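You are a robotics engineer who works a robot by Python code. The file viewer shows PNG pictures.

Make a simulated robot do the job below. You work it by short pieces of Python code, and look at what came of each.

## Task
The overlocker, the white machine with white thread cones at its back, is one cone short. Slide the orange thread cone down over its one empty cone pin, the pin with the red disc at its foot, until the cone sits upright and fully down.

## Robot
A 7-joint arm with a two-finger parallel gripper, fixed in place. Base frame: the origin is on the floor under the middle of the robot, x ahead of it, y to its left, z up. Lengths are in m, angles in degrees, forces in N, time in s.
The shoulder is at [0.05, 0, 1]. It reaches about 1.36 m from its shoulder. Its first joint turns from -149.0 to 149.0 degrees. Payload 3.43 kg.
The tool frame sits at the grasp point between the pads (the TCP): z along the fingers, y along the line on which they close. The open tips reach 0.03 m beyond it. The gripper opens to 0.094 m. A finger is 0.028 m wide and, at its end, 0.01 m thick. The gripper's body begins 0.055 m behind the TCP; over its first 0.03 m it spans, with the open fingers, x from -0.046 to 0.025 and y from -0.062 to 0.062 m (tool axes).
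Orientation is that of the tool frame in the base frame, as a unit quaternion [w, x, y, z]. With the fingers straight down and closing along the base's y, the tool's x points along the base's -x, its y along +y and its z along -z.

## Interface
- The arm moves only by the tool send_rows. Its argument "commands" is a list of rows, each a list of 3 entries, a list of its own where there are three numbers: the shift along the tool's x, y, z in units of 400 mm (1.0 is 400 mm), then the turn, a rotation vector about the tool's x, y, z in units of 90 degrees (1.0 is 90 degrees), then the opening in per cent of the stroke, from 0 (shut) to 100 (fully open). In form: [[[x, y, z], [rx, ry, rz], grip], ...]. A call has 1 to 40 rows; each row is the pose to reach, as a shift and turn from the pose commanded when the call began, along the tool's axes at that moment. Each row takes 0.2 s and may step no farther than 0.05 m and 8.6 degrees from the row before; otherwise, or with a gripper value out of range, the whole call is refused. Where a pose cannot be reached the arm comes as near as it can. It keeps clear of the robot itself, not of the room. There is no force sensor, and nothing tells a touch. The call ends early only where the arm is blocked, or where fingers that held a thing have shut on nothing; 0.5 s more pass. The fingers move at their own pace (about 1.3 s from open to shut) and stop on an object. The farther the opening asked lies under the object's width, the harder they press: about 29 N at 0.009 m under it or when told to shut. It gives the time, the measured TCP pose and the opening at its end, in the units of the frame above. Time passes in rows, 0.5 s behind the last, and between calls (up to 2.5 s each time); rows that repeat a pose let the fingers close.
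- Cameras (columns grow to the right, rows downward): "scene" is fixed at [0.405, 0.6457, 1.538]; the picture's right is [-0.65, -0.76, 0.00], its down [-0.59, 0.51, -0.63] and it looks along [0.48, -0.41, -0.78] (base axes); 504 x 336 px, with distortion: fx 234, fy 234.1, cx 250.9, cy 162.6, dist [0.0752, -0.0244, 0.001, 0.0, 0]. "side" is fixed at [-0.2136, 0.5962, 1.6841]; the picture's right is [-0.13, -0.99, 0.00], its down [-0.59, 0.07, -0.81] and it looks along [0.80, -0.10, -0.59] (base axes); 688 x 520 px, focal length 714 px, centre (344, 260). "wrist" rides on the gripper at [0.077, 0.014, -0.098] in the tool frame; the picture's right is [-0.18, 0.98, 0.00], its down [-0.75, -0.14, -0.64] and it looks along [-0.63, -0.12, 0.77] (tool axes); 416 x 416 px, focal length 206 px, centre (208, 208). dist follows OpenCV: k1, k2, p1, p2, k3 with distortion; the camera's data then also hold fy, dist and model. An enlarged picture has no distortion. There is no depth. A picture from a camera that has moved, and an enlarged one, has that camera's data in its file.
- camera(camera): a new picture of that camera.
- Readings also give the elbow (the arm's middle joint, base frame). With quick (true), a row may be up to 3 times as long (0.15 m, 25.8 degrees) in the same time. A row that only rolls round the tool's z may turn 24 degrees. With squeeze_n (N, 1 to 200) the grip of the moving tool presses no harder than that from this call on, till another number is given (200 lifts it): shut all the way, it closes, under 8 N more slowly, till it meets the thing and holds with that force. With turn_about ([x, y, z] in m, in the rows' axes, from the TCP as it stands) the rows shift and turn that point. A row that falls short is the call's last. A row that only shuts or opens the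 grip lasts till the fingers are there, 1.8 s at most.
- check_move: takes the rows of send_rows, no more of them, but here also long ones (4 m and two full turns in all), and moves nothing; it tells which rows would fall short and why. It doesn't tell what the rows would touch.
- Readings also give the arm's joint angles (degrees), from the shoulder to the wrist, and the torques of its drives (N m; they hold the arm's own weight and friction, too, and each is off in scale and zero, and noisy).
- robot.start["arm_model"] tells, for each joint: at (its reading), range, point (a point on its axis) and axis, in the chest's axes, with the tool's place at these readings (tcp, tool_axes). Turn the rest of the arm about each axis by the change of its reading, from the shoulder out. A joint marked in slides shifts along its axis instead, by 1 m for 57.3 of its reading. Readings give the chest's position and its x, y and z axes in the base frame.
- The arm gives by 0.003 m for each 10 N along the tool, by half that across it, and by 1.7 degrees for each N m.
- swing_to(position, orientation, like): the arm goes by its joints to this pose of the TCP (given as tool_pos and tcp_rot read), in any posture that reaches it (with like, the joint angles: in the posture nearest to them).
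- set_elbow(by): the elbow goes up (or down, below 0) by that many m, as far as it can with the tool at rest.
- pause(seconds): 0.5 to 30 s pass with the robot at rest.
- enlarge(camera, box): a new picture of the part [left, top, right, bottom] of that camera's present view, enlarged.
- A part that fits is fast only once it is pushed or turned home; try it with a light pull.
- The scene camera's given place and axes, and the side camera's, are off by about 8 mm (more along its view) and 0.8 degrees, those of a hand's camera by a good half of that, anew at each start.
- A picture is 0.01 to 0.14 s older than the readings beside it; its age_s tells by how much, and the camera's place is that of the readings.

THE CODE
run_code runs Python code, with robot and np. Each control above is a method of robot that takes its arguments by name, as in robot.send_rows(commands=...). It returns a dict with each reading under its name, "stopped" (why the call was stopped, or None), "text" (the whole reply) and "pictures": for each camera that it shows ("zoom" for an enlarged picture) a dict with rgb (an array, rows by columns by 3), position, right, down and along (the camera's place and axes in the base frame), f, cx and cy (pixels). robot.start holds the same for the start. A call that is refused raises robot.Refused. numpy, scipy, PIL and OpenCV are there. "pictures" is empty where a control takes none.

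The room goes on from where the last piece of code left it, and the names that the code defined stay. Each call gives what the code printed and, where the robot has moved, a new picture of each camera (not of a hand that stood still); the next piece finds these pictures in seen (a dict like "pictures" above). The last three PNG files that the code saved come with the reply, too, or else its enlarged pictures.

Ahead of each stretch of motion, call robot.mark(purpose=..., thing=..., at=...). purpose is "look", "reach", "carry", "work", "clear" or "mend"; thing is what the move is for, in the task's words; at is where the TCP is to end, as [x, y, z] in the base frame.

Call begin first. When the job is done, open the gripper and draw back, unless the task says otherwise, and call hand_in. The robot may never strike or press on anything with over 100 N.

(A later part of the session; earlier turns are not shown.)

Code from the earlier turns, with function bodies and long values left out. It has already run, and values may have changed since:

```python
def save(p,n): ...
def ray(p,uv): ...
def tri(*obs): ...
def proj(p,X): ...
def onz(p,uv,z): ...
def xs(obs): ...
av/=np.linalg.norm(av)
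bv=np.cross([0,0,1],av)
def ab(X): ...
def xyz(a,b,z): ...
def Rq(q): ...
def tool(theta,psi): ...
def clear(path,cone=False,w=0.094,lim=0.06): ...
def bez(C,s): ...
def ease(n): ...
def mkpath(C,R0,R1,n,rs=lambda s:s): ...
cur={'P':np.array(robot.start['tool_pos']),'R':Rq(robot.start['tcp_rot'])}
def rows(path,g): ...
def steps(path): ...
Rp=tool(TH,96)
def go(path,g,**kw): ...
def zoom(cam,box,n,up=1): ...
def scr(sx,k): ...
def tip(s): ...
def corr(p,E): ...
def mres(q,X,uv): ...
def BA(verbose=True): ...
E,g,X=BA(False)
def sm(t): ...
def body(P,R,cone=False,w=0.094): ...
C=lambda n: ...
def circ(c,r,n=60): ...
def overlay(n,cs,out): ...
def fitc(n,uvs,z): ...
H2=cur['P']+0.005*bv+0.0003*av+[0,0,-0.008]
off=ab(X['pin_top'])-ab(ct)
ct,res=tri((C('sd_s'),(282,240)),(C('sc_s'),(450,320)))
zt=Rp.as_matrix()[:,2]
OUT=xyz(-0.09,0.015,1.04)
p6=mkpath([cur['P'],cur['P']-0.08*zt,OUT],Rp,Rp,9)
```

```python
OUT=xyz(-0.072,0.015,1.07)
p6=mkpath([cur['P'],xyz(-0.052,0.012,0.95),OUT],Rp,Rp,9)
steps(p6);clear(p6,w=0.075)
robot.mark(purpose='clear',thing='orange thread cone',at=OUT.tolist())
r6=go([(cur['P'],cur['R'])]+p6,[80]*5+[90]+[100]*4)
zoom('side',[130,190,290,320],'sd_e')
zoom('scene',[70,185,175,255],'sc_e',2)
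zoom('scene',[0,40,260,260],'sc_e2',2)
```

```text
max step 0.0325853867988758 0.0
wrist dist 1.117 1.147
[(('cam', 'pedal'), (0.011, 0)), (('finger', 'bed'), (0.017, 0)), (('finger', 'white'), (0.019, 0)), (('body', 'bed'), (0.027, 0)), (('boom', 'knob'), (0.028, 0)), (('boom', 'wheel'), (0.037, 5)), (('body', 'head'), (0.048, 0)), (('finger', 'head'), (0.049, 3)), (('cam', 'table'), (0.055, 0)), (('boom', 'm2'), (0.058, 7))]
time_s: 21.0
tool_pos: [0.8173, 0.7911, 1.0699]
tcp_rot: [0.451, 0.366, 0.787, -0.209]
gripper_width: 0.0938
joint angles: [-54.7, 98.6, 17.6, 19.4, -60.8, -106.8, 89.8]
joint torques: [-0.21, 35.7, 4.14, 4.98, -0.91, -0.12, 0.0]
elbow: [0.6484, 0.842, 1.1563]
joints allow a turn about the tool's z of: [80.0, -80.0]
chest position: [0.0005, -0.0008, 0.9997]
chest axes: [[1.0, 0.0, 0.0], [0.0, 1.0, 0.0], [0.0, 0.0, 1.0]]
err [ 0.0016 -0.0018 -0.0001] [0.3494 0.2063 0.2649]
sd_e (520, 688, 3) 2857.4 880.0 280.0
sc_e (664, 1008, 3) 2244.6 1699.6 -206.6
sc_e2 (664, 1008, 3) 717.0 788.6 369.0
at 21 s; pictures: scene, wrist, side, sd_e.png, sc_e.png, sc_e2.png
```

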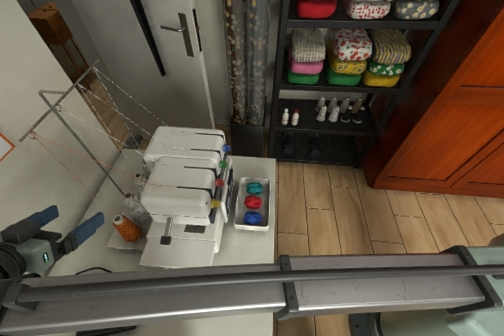

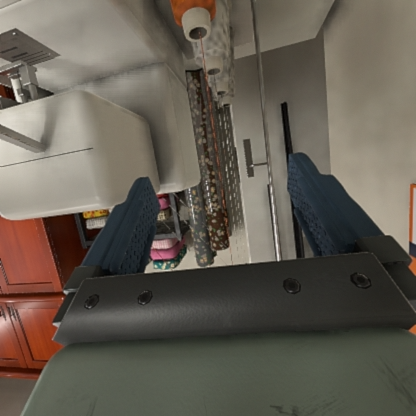

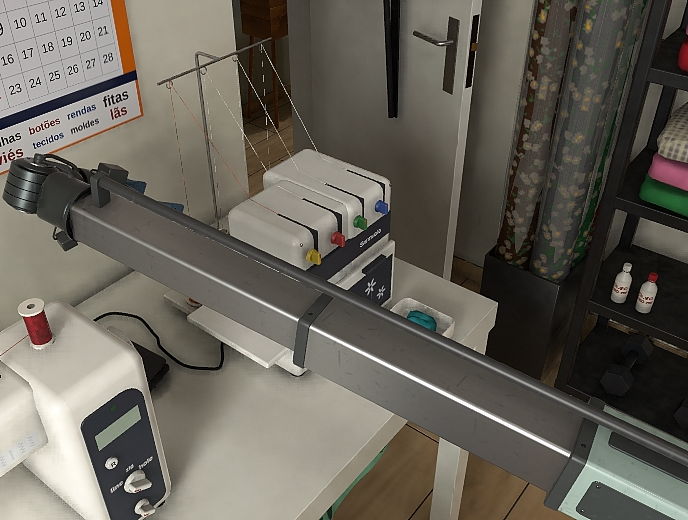

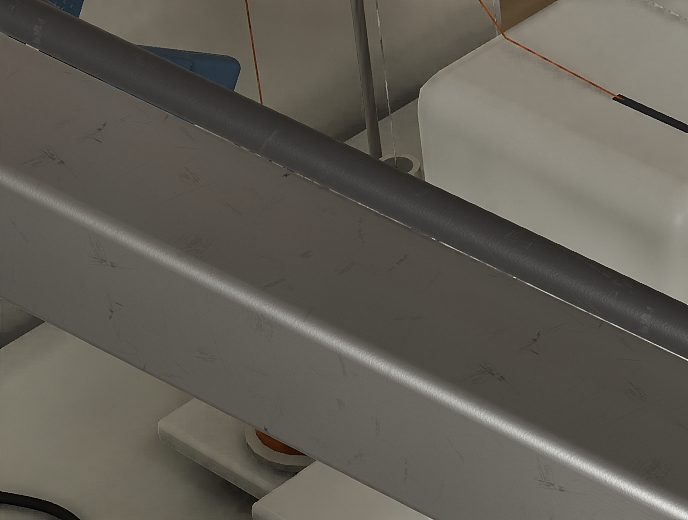

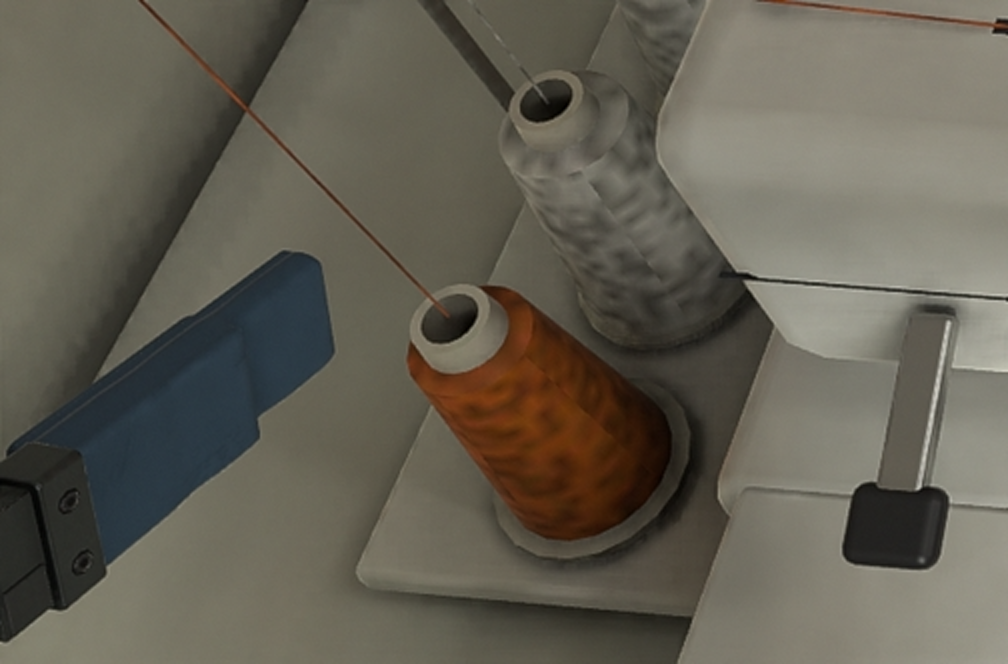

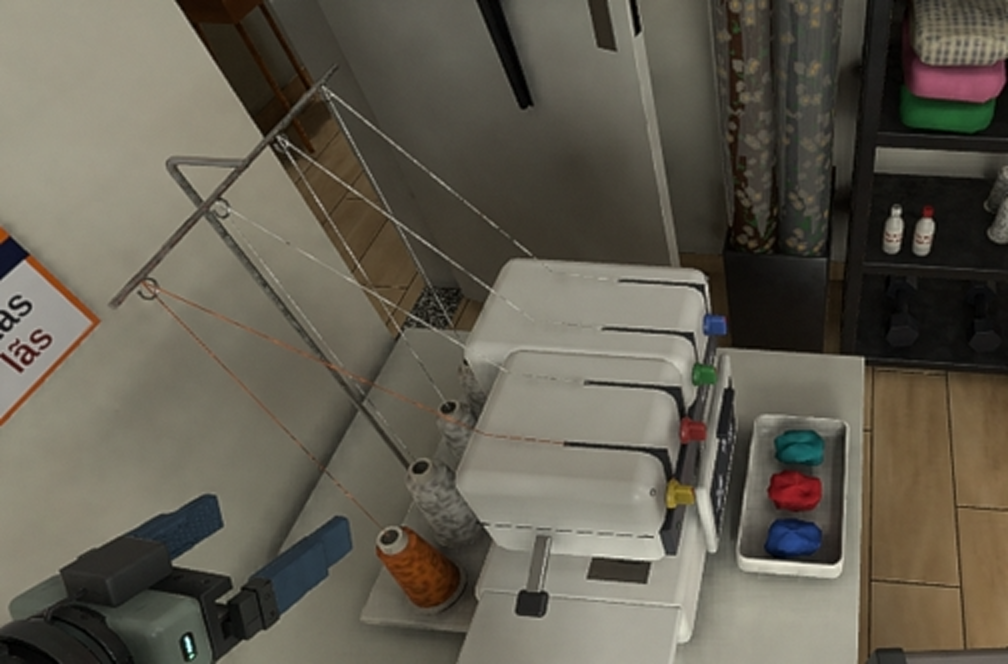

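Request:
hand_in()

```text
Handed in.
```

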